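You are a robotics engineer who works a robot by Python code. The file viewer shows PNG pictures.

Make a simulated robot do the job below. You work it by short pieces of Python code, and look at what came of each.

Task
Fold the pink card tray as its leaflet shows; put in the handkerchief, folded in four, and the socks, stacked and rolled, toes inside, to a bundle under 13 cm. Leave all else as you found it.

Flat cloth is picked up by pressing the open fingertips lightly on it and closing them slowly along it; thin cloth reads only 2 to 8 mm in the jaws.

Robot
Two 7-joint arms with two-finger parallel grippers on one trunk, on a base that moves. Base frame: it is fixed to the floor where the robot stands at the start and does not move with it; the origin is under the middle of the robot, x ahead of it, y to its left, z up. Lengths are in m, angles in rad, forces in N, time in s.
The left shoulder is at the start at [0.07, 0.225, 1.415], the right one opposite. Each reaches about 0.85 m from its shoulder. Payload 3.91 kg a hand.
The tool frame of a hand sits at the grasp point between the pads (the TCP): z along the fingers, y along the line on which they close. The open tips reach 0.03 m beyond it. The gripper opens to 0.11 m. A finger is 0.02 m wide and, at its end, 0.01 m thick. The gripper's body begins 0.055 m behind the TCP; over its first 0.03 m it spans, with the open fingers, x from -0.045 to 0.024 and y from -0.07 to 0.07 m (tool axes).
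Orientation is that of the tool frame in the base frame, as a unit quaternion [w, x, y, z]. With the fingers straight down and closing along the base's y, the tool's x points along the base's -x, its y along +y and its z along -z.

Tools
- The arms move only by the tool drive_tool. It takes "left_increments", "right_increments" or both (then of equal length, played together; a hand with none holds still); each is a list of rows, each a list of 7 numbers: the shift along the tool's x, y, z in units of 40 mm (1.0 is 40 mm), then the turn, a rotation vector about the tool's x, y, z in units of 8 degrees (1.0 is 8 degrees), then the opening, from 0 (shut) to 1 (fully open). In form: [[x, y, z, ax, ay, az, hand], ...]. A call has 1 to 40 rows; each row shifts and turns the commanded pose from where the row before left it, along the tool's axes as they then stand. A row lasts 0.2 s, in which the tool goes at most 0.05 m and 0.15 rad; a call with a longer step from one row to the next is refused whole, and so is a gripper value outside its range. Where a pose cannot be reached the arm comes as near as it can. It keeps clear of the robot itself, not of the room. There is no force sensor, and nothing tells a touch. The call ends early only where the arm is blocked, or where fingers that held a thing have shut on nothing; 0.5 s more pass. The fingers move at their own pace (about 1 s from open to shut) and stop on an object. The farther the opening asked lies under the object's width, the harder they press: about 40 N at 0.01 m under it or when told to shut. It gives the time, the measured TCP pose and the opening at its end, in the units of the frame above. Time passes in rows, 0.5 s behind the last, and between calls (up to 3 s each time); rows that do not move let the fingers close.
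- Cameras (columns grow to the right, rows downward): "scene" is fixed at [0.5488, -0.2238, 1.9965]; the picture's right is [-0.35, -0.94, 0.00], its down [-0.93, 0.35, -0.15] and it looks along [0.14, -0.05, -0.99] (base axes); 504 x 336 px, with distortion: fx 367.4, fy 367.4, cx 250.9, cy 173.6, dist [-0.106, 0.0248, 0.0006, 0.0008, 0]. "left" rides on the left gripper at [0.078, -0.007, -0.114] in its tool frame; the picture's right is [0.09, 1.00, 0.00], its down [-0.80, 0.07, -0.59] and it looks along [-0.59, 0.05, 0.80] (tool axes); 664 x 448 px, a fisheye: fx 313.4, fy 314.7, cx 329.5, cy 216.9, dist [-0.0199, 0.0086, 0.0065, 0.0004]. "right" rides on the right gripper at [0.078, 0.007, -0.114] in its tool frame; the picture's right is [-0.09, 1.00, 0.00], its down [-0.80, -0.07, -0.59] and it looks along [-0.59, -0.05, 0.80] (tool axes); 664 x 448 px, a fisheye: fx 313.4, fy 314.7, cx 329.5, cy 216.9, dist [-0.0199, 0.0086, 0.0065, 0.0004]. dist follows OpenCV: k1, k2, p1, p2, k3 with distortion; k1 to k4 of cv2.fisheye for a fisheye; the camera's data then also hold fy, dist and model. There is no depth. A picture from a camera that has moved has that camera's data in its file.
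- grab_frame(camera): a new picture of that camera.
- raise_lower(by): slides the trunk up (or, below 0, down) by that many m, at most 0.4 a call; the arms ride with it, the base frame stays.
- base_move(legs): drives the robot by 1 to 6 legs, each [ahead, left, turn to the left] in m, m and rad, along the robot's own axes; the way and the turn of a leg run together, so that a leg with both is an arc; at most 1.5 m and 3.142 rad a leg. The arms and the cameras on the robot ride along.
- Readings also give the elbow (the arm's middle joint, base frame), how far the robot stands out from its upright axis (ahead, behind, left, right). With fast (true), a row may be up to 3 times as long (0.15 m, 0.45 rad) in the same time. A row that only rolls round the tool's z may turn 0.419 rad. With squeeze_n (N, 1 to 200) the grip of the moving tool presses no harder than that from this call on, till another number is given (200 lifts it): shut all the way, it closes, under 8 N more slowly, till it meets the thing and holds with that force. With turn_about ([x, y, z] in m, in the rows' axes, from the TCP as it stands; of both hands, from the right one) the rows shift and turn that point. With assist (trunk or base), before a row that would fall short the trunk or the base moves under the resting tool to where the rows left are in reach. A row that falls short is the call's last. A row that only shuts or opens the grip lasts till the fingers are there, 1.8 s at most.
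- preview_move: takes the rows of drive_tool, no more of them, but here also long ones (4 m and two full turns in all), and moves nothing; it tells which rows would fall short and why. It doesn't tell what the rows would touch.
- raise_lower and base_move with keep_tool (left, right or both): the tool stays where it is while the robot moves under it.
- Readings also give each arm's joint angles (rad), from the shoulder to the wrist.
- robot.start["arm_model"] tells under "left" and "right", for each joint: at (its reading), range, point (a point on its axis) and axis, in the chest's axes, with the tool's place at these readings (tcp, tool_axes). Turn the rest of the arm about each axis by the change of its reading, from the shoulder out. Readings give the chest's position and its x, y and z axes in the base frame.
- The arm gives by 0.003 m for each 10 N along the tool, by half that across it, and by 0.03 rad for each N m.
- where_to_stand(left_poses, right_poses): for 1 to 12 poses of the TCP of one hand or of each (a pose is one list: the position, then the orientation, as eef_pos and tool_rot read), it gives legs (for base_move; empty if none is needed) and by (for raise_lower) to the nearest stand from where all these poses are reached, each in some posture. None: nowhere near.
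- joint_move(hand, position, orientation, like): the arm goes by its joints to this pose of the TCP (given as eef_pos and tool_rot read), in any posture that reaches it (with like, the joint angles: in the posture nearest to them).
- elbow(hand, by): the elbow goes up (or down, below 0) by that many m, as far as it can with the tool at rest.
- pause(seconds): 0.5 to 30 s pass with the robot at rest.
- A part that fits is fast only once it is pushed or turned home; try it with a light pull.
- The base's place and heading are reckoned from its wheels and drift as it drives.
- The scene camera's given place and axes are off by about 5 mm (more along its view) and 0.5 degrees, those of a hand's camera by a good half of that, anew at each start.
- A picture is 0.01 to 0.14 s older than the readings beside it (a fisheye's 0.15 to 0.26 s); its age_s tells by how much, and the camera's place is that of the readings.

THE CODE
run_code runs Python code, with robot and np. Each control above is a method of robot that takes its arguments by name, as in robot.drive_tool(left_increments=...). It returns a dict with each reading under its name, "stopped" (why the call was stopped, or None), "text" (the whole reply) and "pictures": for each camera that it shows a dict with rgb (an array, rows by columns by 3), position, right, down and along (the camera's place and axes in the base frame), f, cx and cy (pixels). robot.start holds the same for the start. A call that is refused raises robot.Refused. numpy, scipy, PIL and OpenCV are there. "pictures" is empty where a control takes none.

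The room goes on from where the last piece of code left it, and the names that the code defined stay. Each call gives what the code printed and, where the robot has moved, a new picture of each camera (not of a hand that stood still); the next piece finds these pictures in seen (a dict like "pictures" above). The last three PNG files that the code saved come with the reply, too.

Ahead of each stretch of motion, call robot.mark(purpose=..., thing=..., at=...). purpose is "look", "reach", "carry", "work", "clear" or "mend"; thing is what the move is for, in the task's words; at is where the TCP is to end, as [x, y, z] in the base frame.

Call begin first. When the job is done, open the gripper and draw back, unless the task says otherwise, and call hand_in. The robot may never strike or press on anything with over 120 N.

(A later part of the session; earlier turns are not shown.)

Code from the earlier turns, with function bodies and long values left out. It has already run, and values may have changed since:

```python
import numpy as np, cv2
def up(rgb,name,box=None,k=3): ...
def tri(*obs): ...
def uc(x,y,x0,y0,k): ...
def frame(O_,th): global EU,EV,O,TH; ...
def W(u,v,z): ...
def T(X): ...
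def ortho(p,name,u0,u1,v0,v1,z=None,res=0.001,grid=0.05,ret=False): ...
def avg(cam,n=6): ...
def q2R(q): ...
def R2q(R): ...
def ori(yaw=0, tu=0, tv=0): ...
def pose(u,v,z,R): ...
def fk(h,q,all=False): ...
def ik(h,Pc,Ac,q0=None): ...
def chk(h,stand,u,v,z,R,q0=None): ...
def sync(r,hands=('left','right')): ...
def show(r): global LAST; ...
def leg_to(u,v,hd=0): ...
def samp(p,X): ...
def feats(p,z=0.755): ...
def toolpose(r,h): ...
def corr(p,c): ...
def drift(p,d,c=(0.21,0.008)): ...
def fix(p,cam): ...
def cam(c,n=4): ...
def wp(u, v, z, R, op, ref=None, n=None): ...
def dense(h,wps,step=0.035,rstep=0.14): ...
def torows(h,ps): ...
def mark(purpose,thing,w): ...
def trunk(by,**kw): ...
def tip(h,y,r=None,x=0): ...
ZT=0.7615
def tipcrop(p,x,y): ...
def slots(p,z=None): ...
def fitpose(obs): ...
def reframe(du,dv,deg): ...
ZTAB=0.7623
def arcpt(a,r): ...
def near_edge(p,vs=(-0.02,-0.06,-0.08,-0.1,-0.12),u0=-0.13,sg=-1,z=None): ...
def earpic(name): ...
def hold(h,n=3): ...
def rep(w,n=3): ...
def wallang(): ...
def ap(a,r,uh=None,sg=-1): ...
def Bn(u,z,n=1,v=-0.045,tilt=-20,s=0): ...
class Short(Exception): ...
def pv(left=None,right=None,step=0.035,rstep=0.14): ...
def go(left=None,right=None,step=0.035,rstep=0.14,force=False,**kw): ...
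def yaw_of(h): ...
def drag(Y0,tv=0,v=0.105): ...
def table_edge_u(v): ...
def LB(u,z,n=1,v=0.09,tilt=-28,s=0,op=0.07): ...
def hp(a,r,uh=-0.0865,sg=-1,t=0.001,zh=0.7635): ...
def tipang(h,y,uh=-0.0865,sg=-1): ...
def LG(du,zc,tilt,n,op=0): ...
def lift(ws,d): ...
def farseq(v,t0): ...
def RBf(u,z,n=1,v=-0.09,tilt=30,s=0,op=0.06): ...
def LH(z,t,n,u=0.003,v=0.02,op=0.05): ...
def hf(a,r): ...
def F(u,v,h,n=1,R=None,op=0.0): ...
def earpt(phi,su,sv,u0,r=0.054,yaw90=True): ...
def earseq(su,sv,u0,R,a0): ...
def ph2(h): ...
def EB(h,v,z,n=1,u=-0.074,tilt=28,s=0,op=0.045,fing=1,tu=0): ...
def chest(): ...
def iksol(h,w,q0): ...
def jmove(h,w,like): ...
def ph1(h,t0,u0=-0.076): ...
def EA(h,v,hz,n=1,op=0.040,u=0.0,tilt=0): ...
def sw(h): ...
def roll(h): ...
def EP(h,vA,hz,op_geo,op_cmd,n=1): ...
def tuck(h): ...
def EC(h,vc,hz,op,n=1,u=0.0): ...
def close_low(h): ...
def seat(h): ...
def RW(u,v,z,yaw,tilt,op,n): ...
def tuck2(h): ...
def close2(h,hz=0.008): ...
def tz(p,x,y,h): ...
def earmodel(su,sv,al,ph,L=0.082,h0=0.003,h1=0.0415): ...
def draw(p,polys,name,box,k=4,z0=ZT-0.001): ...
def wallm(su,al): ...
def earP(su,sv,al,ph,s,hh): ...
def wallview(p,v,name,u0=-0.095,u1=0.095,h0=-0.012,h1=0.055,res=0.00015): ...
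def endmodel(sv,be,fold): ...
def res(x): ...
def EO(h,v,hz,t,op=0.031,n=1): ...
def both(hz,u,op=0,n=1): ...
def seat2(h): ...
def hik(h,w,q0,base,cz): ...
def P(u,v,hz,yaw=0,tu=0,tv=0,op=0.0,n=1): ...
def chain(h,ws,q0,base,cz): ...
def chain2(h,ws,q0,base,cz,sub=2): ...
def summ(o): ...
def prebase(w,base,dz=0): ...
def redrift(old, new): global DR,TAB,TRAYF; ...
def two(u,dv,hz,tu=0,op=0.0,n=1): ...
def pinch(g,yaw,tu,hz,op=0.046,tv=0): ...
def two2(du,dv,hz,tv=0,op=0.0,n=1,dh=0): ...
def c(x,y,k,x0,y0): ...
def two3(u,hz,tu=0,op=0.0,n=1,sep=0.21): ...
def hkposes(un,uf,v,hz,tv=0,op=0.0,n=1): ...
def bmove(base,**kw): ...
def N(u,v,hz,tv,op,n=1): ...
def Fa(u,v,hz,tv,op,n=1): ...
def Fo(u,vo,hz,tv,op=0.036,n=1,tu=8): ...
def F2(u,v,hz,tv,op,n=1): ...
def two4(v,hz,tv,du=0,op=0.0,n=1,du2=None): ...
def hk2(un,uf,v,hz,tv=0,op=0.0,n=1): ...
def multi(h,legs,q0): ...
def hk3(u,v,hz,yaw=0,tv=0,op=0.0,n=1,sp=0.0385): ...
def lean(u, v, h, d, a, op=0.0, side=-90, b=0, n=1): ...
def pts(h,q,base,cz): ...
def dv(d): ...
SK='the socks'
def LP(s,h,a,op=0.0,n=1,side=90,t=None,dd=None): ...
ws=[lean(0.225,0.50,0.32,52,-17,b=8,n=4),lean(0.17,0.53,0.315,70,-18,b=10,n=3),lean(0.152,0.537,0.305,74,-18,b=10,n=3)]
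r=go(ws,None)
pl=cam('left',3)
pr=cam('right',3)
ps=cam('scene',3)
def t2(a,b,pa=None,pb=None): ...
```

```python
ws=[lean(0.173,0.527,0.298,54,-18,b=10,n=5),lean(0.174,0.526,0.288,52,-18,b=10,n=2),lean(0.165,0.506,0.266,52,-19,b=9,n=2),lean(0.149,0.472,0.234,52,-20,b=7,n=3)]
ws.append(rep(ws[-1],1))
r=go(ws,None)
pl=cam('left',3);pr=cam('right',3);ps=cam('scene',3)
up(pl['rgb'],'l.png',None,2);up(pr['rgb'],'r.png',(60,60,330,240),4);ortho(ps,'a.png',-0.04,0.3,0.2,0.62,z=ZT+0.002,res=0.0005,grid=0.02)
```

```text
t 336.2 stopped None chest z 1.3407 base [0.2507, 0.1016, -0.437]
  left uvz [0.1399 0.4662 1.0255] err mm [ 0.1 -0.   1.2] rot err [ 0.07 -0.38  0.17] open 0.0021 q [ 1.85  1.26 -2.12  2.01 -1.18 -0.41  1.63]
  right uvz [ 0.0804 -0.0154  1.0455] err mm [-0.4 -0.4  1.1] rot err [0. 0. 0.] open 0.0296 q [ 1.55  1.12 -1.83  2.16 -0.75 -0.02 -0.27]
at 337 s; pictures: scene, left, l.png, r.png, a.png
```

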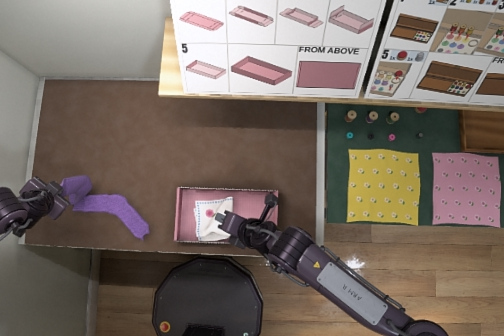

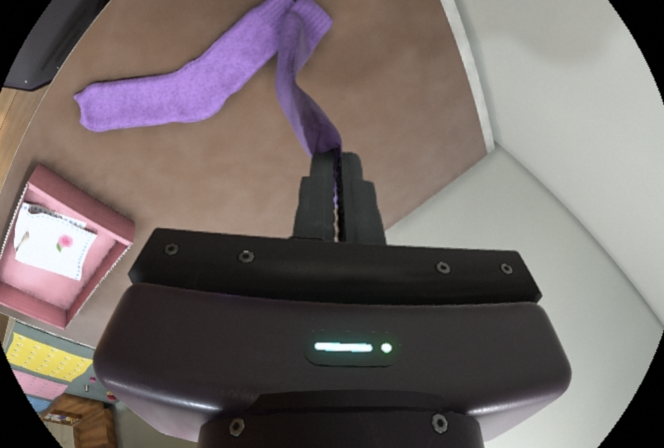

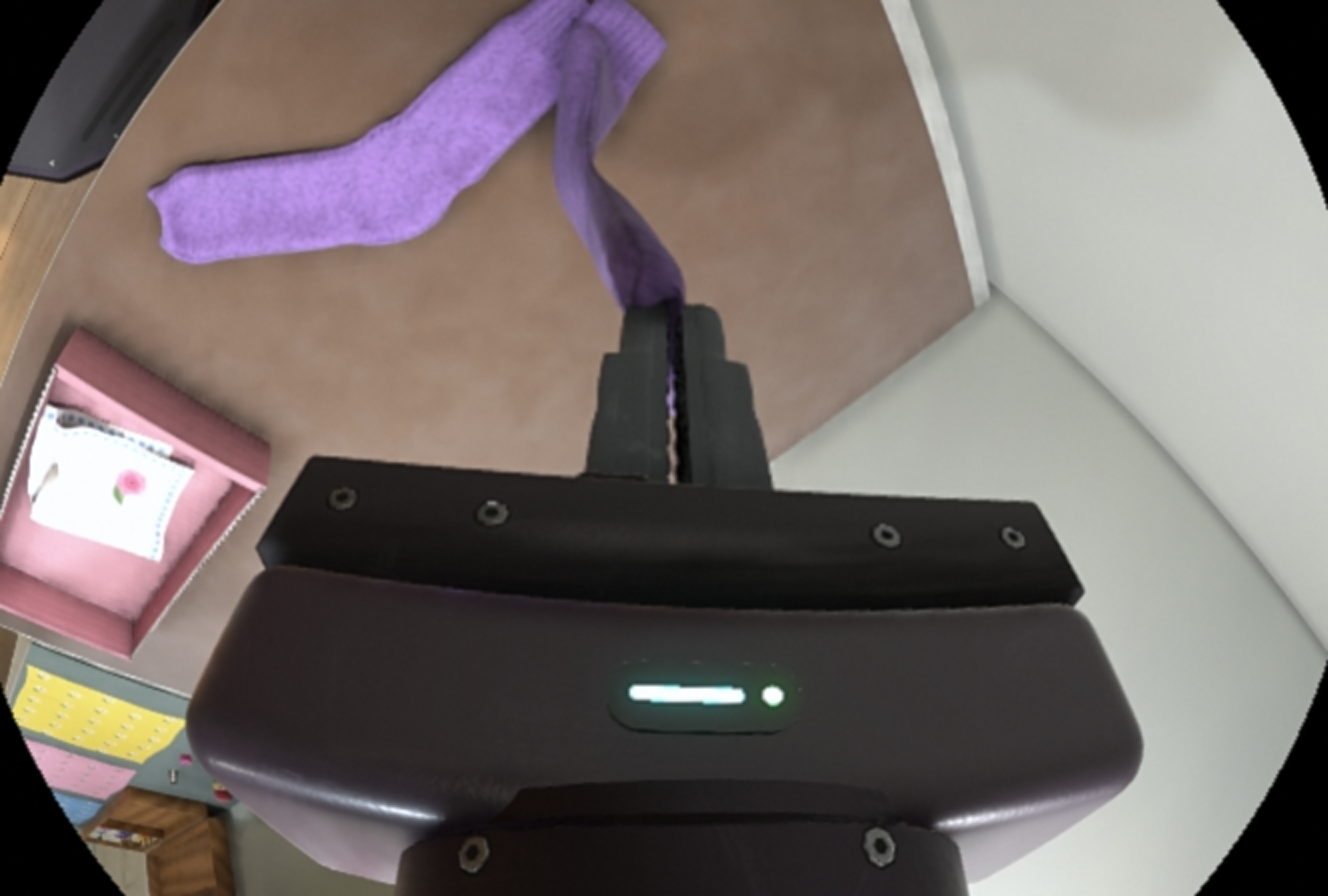

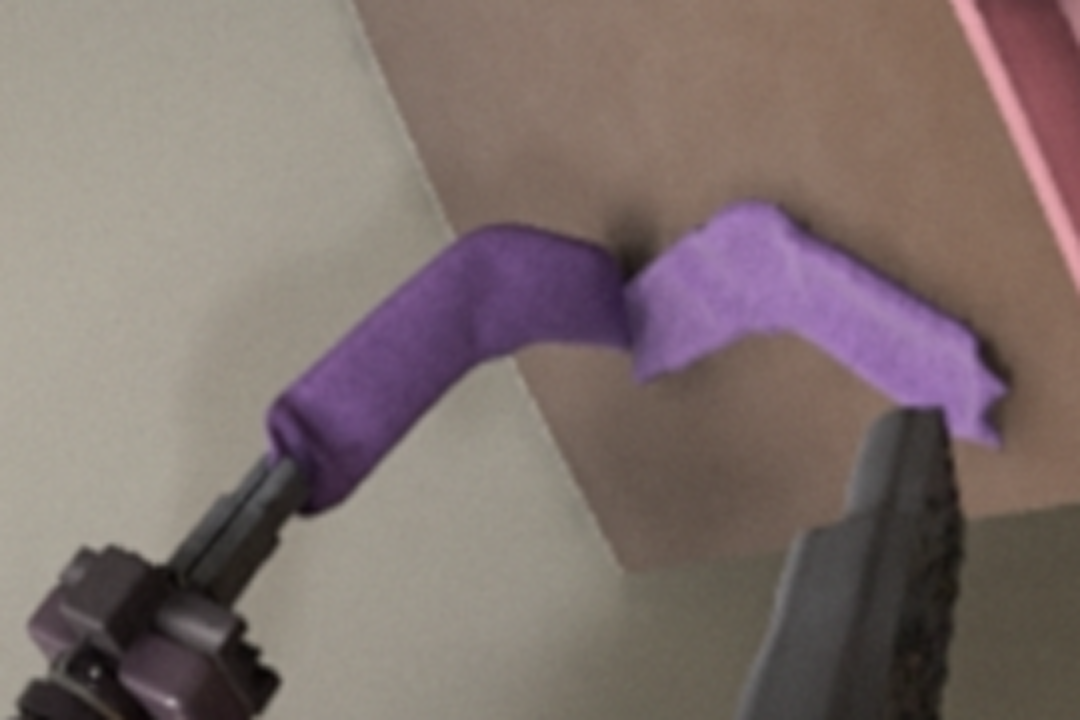

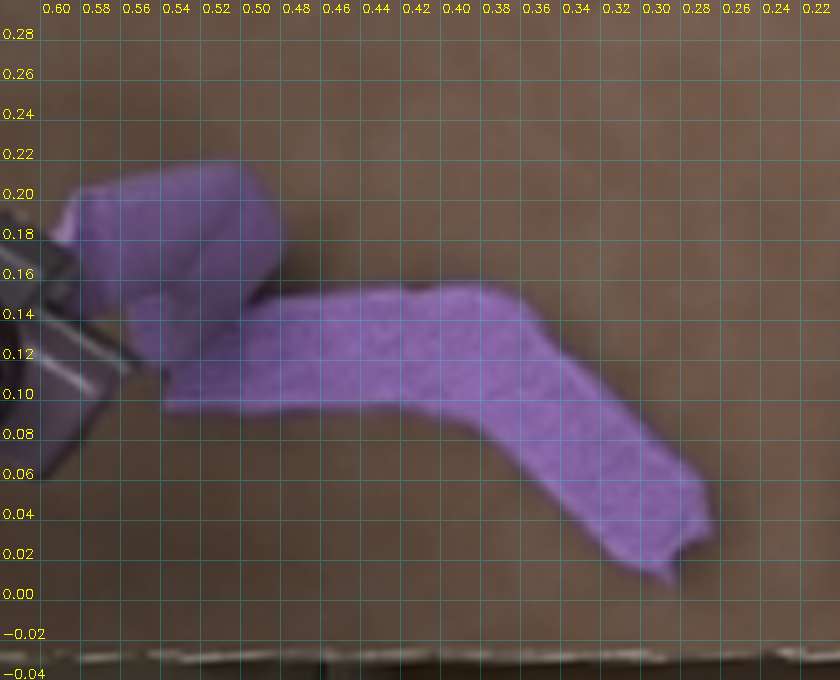

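```python
ortho(pl,'b.png',0.04,0.26,0.36,0.62,z=ZT+0.004,res=0.0003,grid=0.02)
up(pl['rgb'],'l.png',(220,0,380,120),7)
print(tip('left',0),T(pl['position']))
```

```text
[0.1492 0.472  0.9976] [0.0421 0.4862 1.1218]
at 337 s; pictures: b.png, l.png
```

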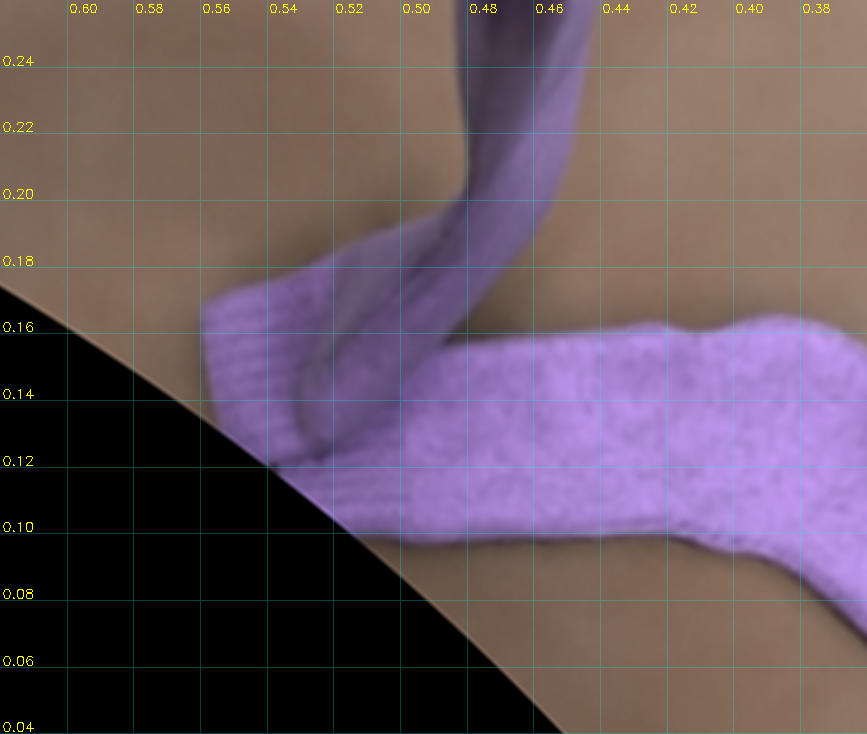

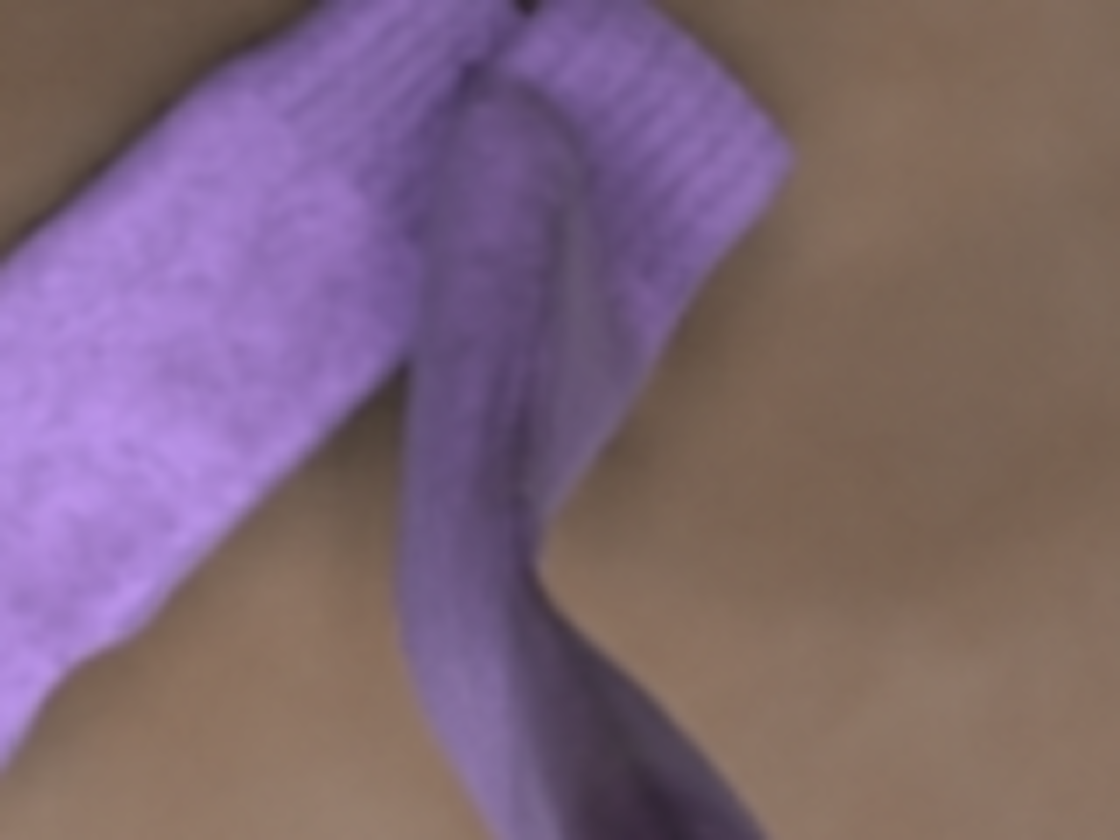

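```python
ws=[lean(0.128,0.437,0.212,52,-21,b=5,n=3),lean(0.110,0.403,0.175,52,-22,b=3,n=3),lean(0.098,0.378,0.145,52,-23,b=1,n=2)]
ws.append(rep(ws[-1],1))
r=go(ws,None)
pl=cam('left',3);pr=cam('right',3);ps=cam('scene',3)
up(pr['rgb'],'r.png',(100,60,330,240),5);ortho(ps,'a.png',-0.04,0.3,0.2,0.62,z=ZT+0.002,res=0.0005,grid=0.02);ortho(pl,'b.png',-0.04,0.3,0.2,0.62,z=ZT+0.004,res=0.0005,grid=0.02)
```

```text
t 338.9 stopped None chest z 1.341 base [0.2507, 0.1016, -0.437]
  left uvz [0.0904 0.3692 0.9355] err mm [0.  0.2 0.6] rot err [-0.14 -0.05  0.06] open 0.0021 q [ 1.58  0.82 -2.16  1.99 -1.22 -0.58  2.14]
  right uvz [ 0.0799 -0.0156  1.0457] err mm [-0.8 -0.6  1.3] rot err [-0.11 -0.11 -0.04] open 0.0296 q [ 1.54  1.12 -1.83  2.17 -0.75 -0.02 -0.27]
at 339 s; pictures: scene, left, r.png, a.png, b.png
```

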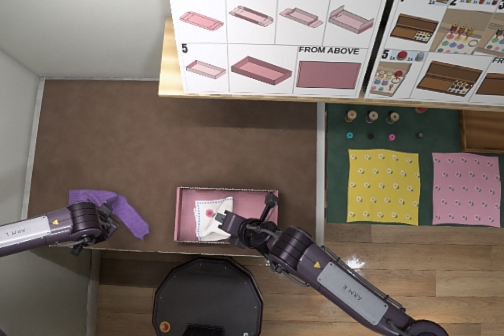

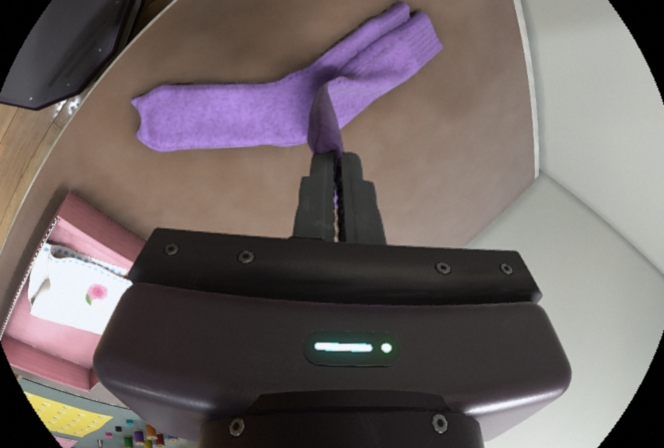

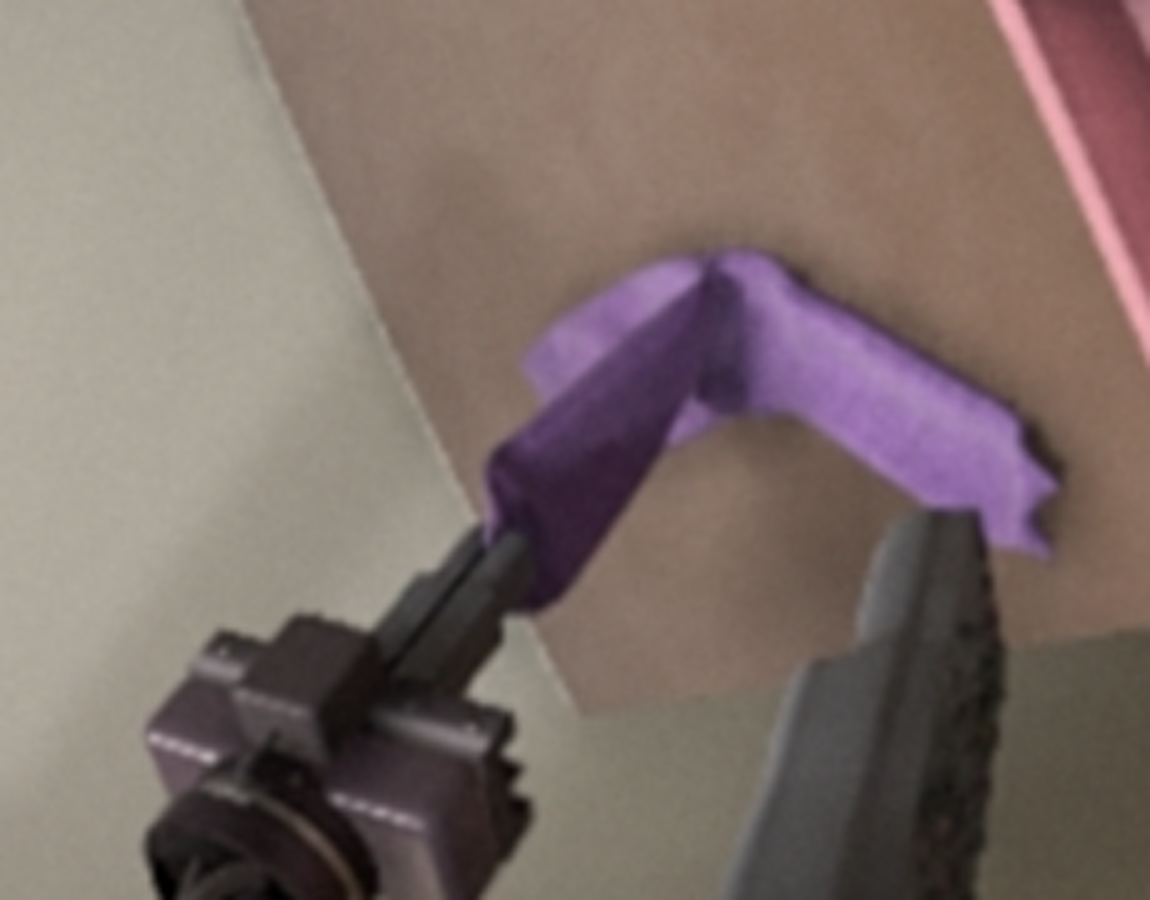

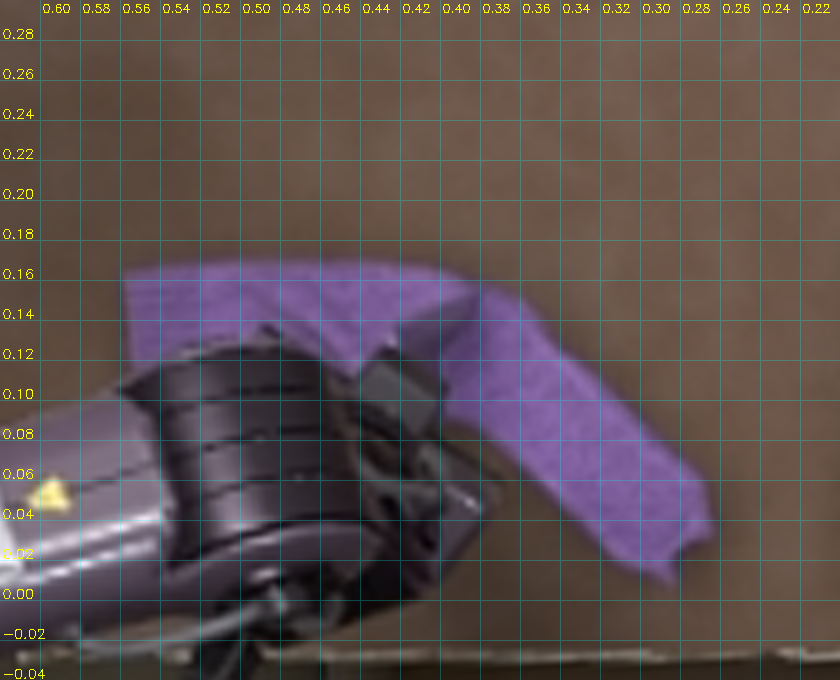

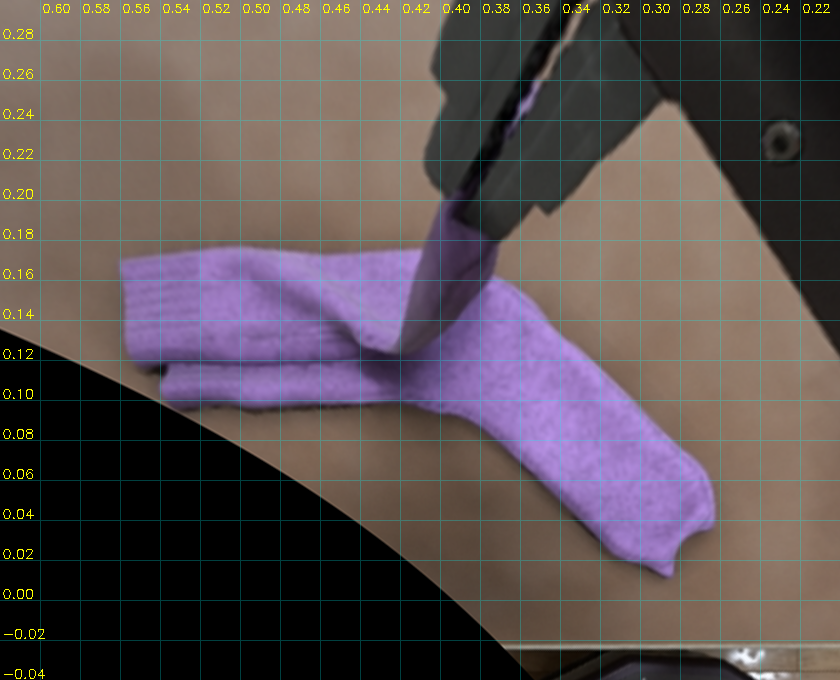

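```python
ws=[lean(0.066,0.340,0.115,50,-24,n=3),lean(0.040,0.310,0.070,48,-25,n=3),lean(0.030,0.286,0.028,47,-26,n=3)]
ws.append(rep(ws[-1],1))
r=go(ws,None)
pl=cam('left',3);pr=cam('right',3);ps=cam('scene',3)
up(pl['rgb'],'l.png',None,2);ortho(ps,'a.png',-0.04,0.3,0.2,0.62,z=ZT+0.002,res=0.0005,grid=0.02);ortho(pl,'b.png',-0.04,0.3,0.2,0.62,z=ZT+0.006,res=0.0005,grid=0.02)
```

```text
t 341.8 stopped None chest z 1.3399 base [0.2507, 0.1016, -0.437]
  left uvz [0.0217 0.277  0.8171] err mm [ 0.7  0.6 -0.2] rot err [-0.03  0.05 -0.06] open 0.0021 q [ 1.24  0.36 -2.23  1.75 -1.2  -0.78  2.41]
  right uvz [ 0.0804 -0.0166  1.0454] err mm [-0.4 -1.6  1. ] rot err [0. 0. 0.] open 0.0296 q [ 1.55  1.12 -1.83  2.17 -0.75 -0.02 -0.27]
at 342 s; pictures: scene, left, l.png, a.png, b.png
```

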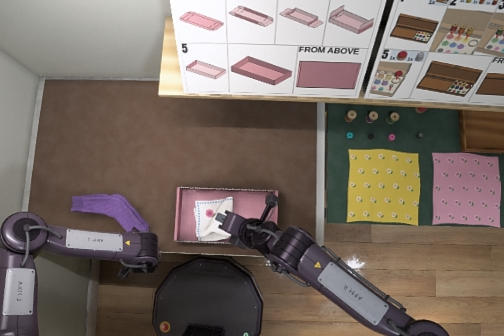

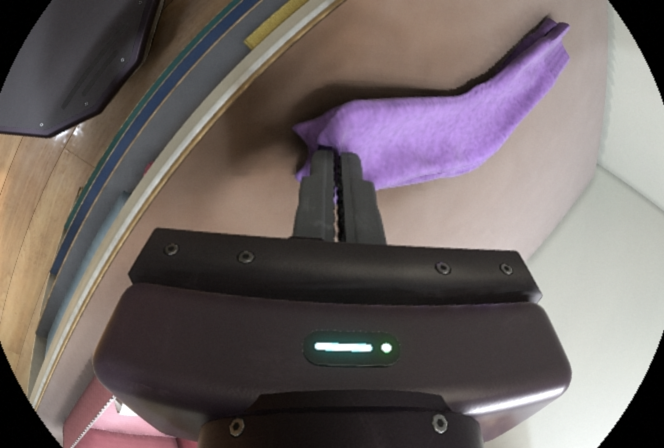

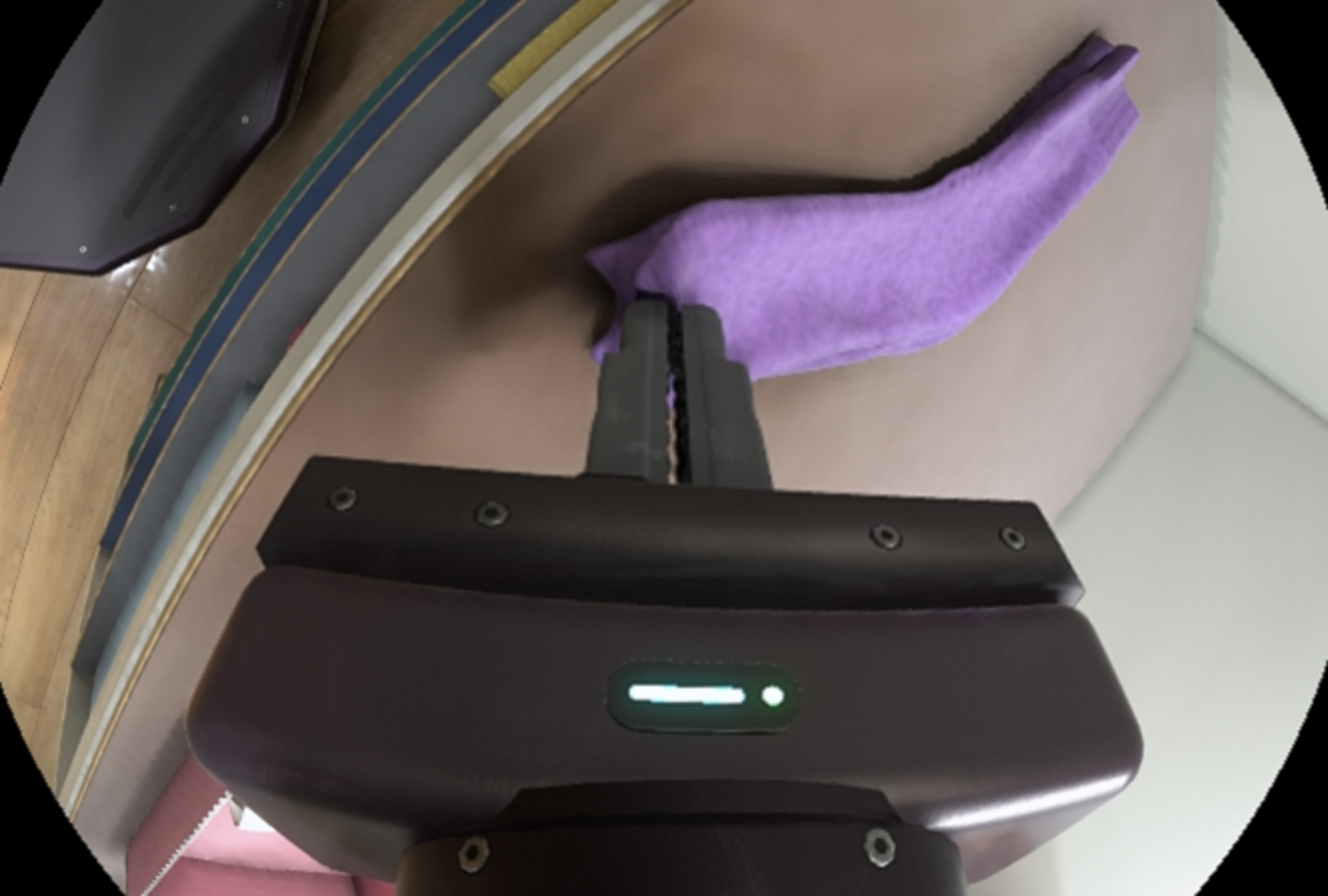

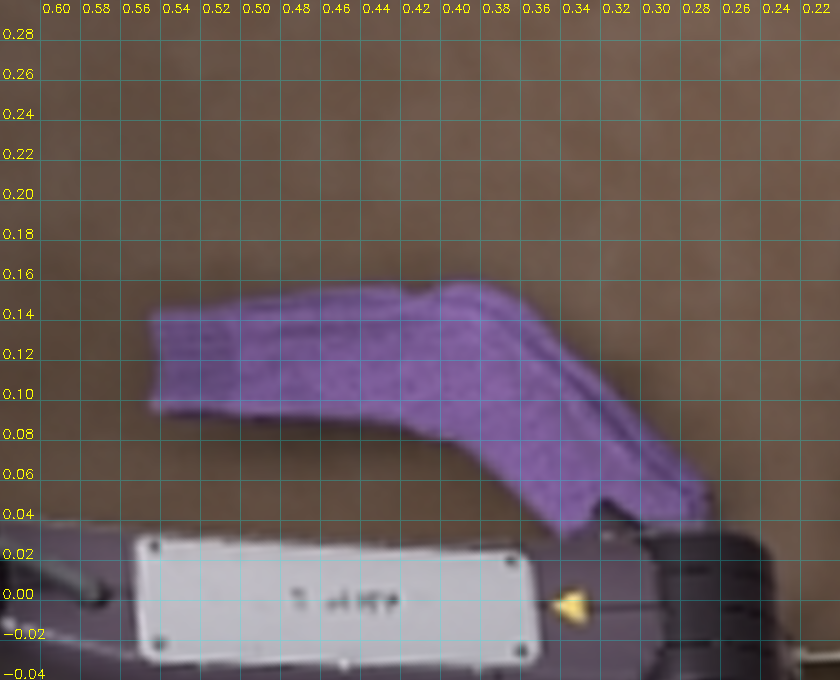

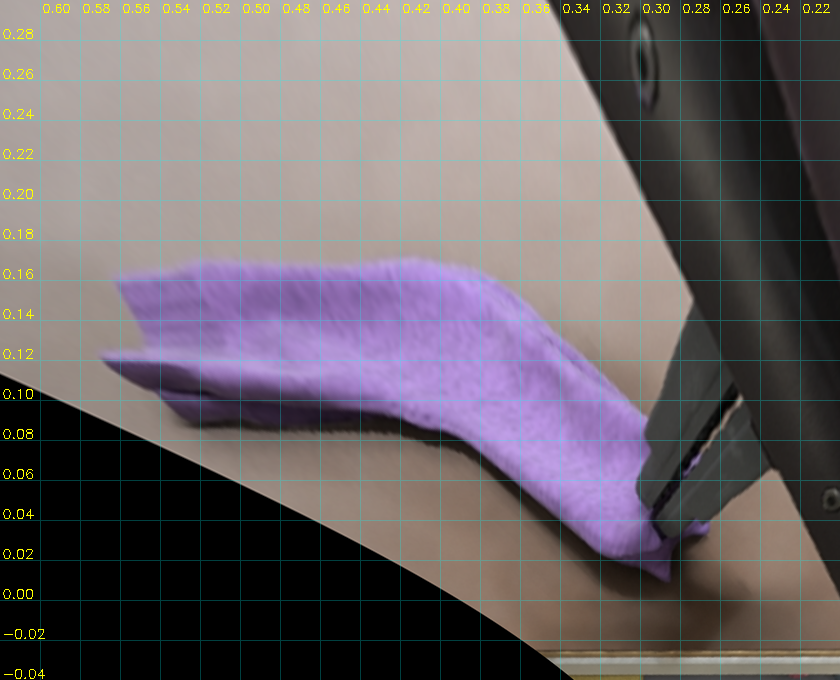

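```python
ws=[lean(0.036,0.283,0.020,47,-24,n=2),lean(0.035,0.282,0.021,47,-22,0.014,n=2),lean(0.033,0.280,0.024,47,-19,0.028,n=2),lean(0.030,0.277,0.034,47,-14,0.04,n=2),lean(0.030,0.279,0.05,46,-6,0.05,n=2)]
ws.append(rep(ws[-1],1))
mark('clear',SK,ws[-1])
r=go(ws,None)
pl=cam('left',4);pr=cam('right',4);ps=cam('scene',3)
up(pl['rgb'],'l.png',(220,0,620,260),3);up(pr['rgb'],'r.png',(190,90,340,200),8);ortho(pl,'b.png',-0.04,0.2,0.22,0.45,z=ZT+0.004,res=0.0003,grid=0.02)
```

```text
t 344.4 stopped None chest z 1.3403 base [0.2507, 0.1016, -0.437]
  left uvz [0.0284 0.2766 0.842 ] err mm [ 0.6 -0.1 -0.1] rot err [ 0.1  -0.19  0.15] open 0.0502 q [ 1.34  0.66 -2.15  1.86 -0.95 -0.47  2.  ]
  right uvz [ 0.0804 -0.0164  1.0453] err mm [-0.4 -1.5  0.9] rot err [0. 0. 0.] open 0.0296 q [ 1.55  1.12 -1.83  2.17 -0.75 -0.02 -0.27]
at 344 s; pictures: scene, left, l.png, r.png, b.png
```

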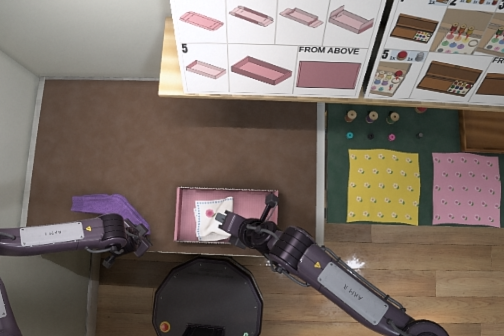

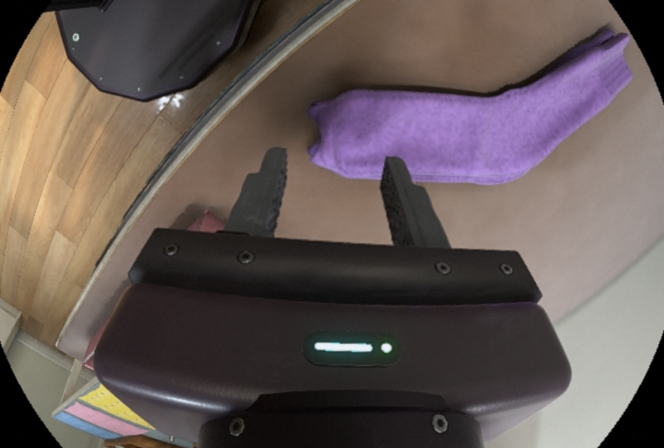

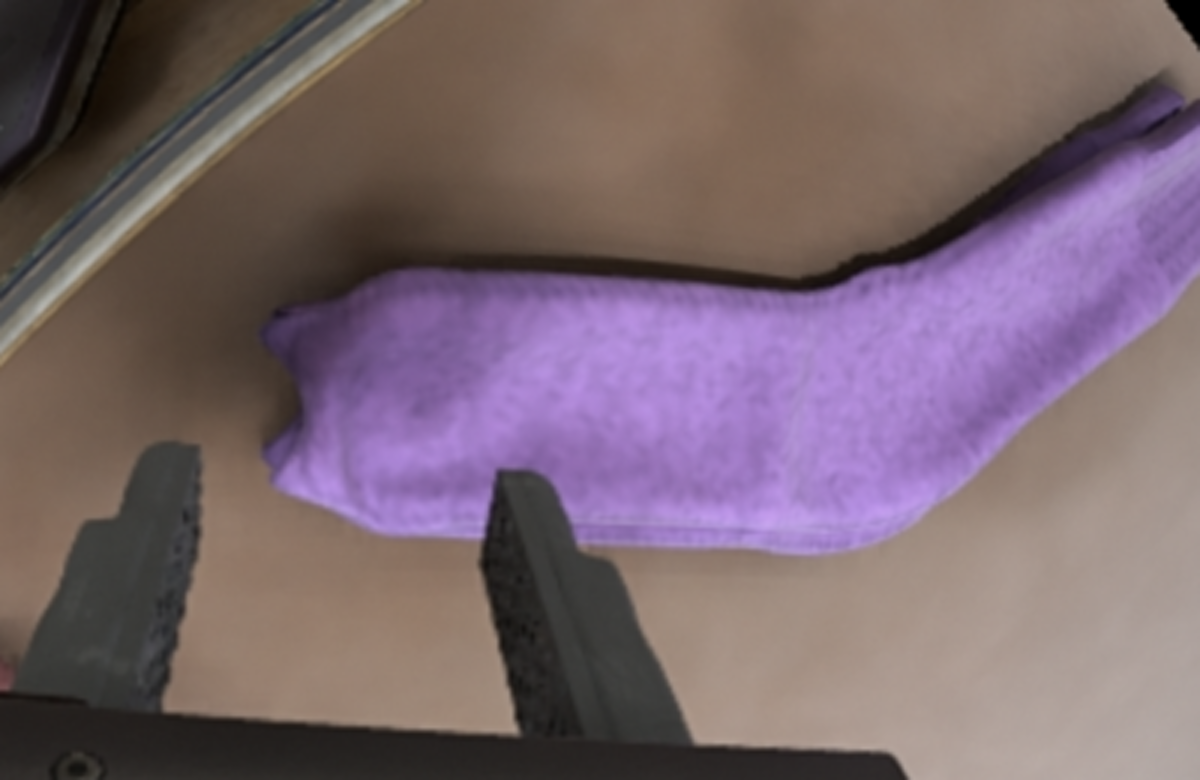

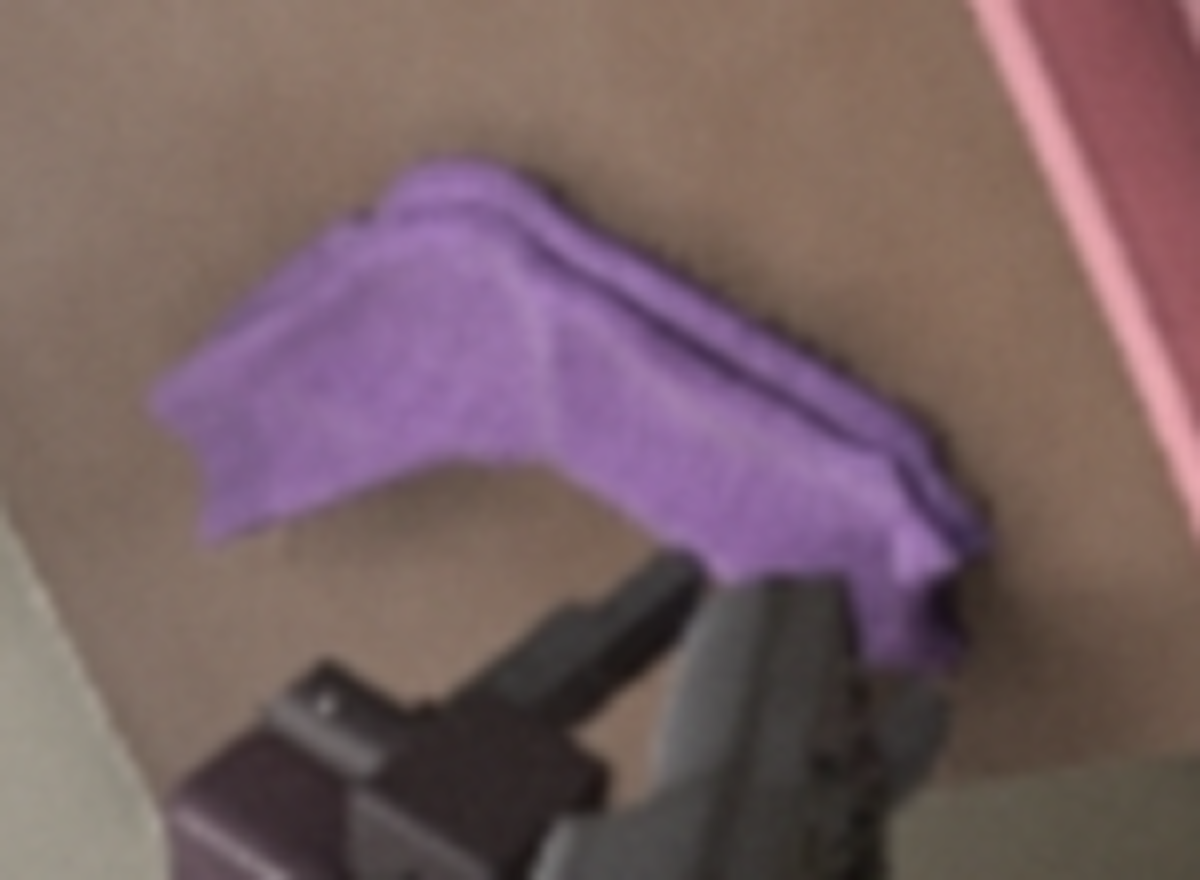

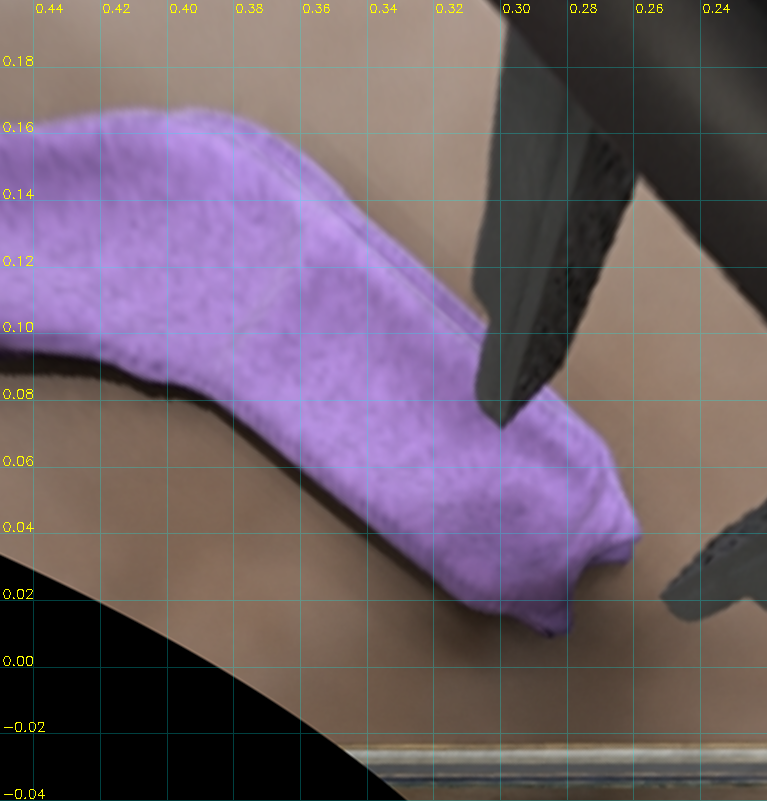

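```python
E=np.array([0.0205,0.2722]);df=46
def F(s,h,a,op=0.0,n=1,w=0.0,d=None): 
    d=df if d is None else d
    return lean(*(E+s*dv(df)+w*dv(df+90)),h,d,a,op,n=n)
ws=[F(0.0165,0.024,-4,0.048,n=2),F(0.0165,0.007,-4,0.048,n=2),F(0.0165,0.0016,-4,0.048,n=2)]
ws.append(rep(ws[-1],1))
mark('work',SK,F(0.09,0.025,40))
r=go(ws,None)
print(tip('left',1),tip('left',-1))
pl=cam('left',4);up(pl['rgb'],'l.png',(220,40,520,240),4)
```

```text
t 345.9 stopped None chest z 1.3403 base [0.2507, 0.1016, -0.437]
  left uvz [0.0311 0.2832 0.7945] err mm [0.6 0.7 0.7] rot err [ 0.4  -0.19  0.06] open 0.0471 q [ 1.25  0.62 -2.19  1.71 -0.82 -0.43  1.89]
  right uvz [ 0.0802 -0.0162  1.0456] err mm [-0.6 -1.2  1.2] rot err [0. 0. 0.] open 0.0296 q [ 1.55  1.12 -1.83  2.17 -0.75 -0.02 -0.27]
[0.0489 0.3018 0.7664] [0.0163 0.268  0.7628]
at 346 s; pictures: scene, left, l.png
```

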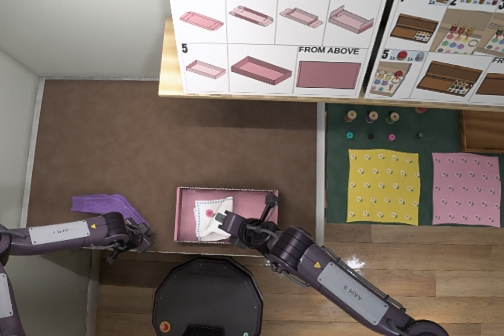

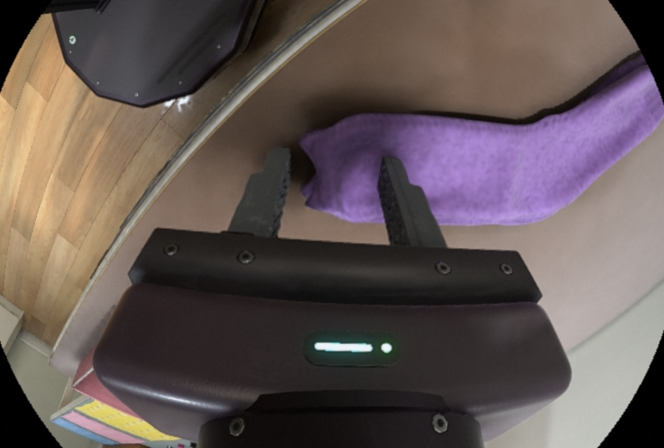

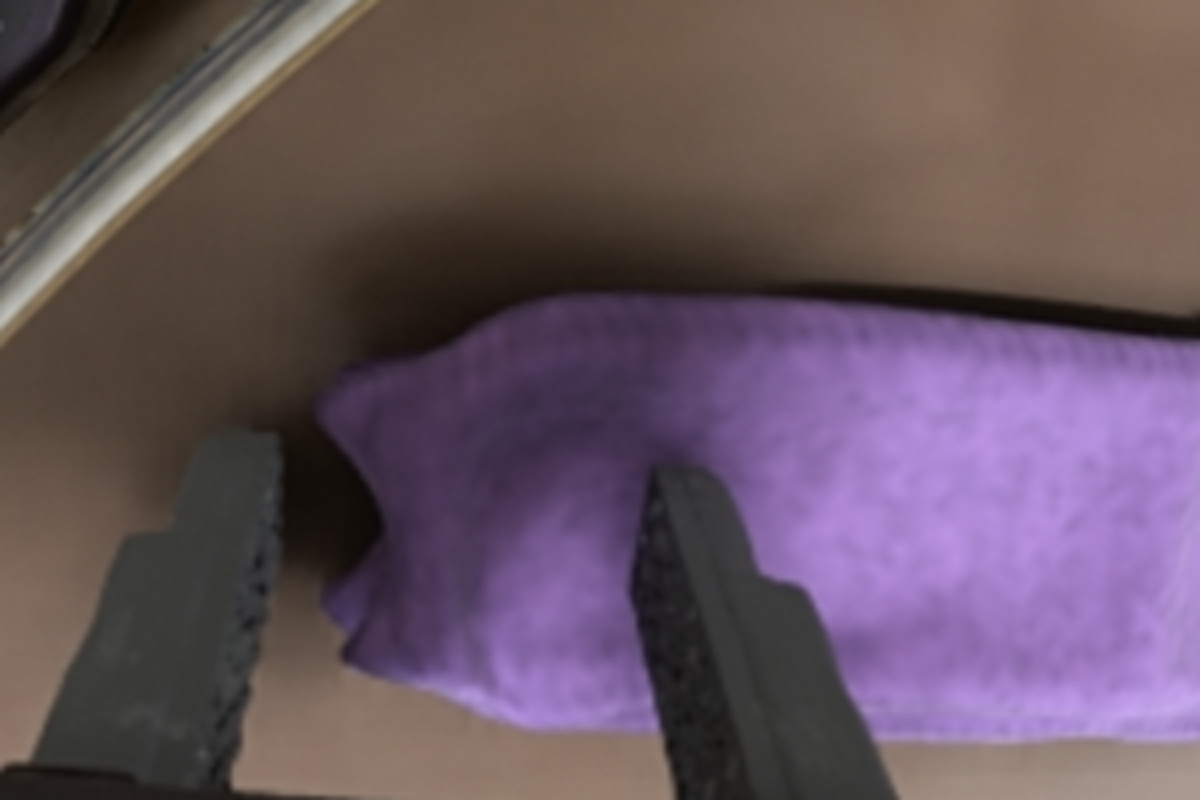

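```python
ws=[F(0.0165,0.0014,-4,0.043,n=1),F(0.029,0.0010,-6,0.004,n=8),F(0.0305,0.0012,-6,0.0,n=1)]
ws.append(rep(ws[-1],2))
r=go(ws,None)
print(tip('left',1),tip('left',-1))
pl=cam('left',4);pr=cam('right',4);up(pl['rgb'],'l.png',(220,40,520,240),4);up(pr['rgb'],'r.png',(190,90,340,200),8)
```

```text
t 348.7 stopped None chest z 1.3401 base [0.2506, 0.1016, -0.437]
  left uvz [0.0391 0.2911 0.7951] err mm [-0.4 -0.8  1.8] rot err [-0.33  0.01  0.14] open 0.0052 q [ 1.24  0.64 -2.17  1.7  -0.83 -0.45  1.86]
  right uvz [ 0.0798 -0.0165  1.0455] err mm [-1.  -1.5  1.1] rot err [0. 0. 0.] open 0.0296 q [ 1.55  1.12 -1.83  2.16 -0.75 -0.02 -0.27]
[0.0431 0.295  0.7655] [0.0395 0.2913 0.765 ]
at 349 s; pictures: scene, left, l.png, r.png
```

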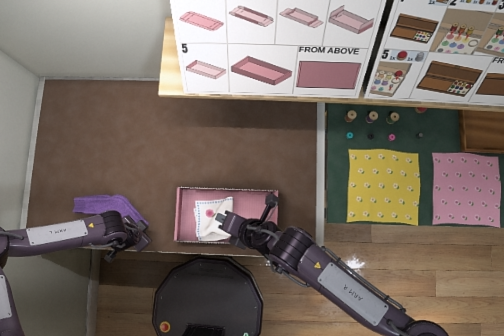

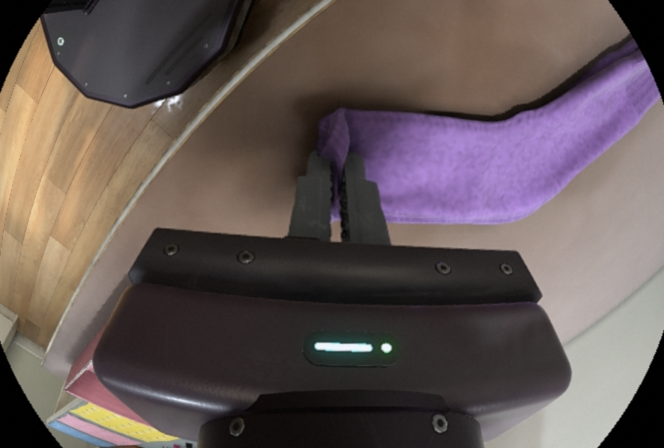

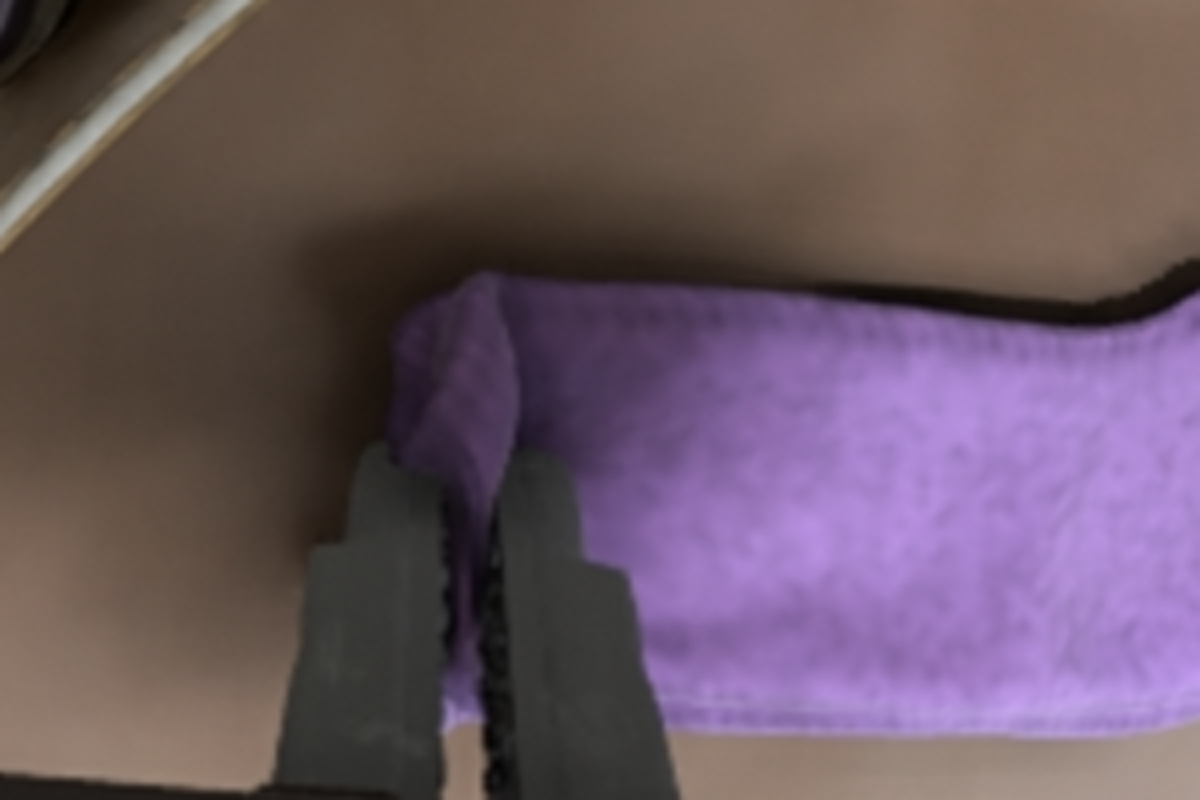

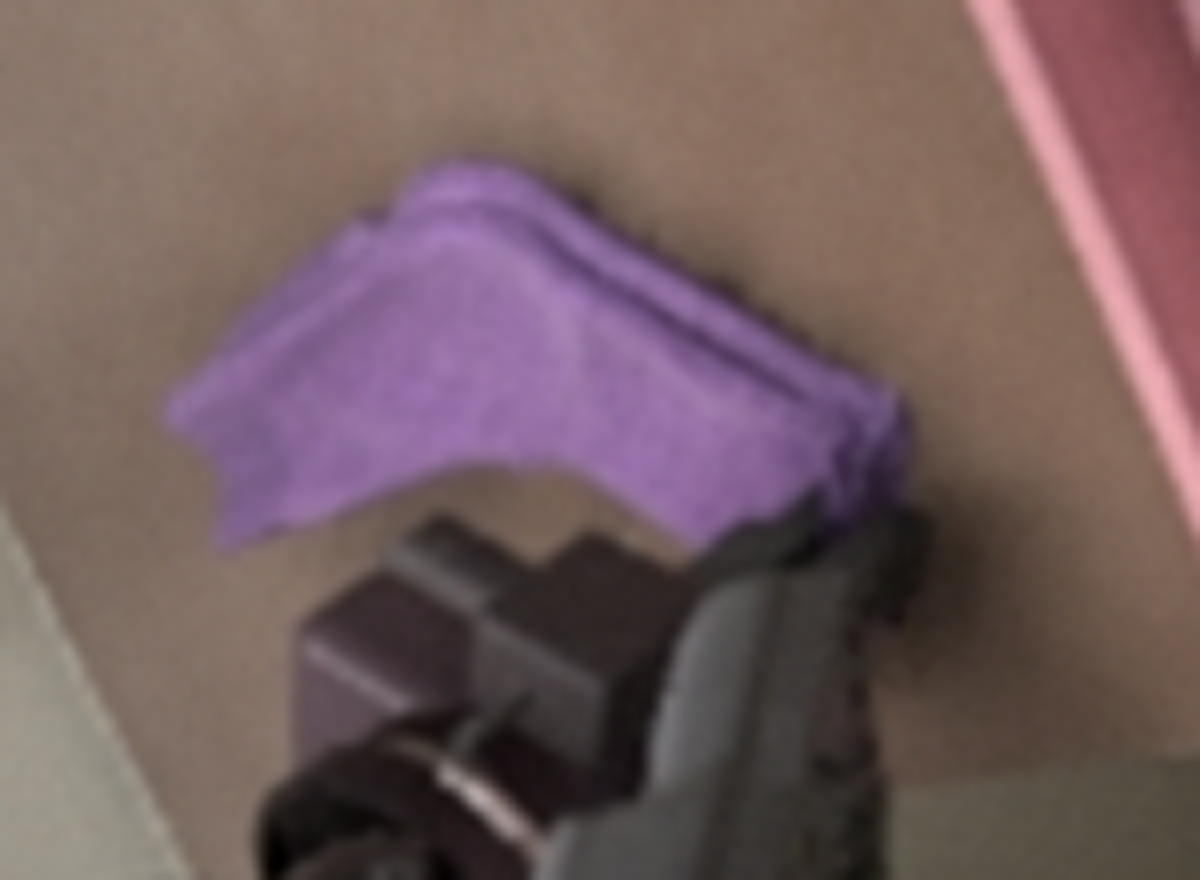

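```python
ws=[F(0.033,0.018,-2,n=2),F(0.045,0.040,8,n=2),F(0.064,0.052,22,n=2),F(0.083,0.048,35,n=2),F(0.096,0.036,45,n=2)]
ws.append(rep(ws[-1],1))
print(pv(ws,None))
r=go(ws,None)
pl=cam('left',4);pr=cam('right',4);ps=cam('scene',4);up(pl['rgb'],'l.png',(180,20,520,260),4);up(pr['rgb'],'r.png',(190,90,340,200),8);ortho(ps,'a.png',-0.04,0.3,0.2,0.62,z=ZT+0.01,res=0.0005,grid=0.02)
```

```text
(11, 'every row is in reach')
t 352.1 stopped None chest z 1.34 base [0.2507, 0.1016, -0.437]
  left uvz [0.1024 0.3561 0.8196] err mm [ 0.5 -0.4  0.1] rot err [ 0.13 -0.2  -0.04] open 0.0049 q [ 1.2   0.5  -2.25  0.78 -0.96  1.05  1.2 ]
  right uvz [ 0.0802 -0.0158  1.0455] err mm [-0.6 -0.8  1.1] rot err [0. 0. 0.] open 0.0296 q [ 1.55  1.12 -1.83  2.17 -0.75 -0.02 -0.27]
at 352 s; pictures: scene, left, l.png, r.png, a.png
```

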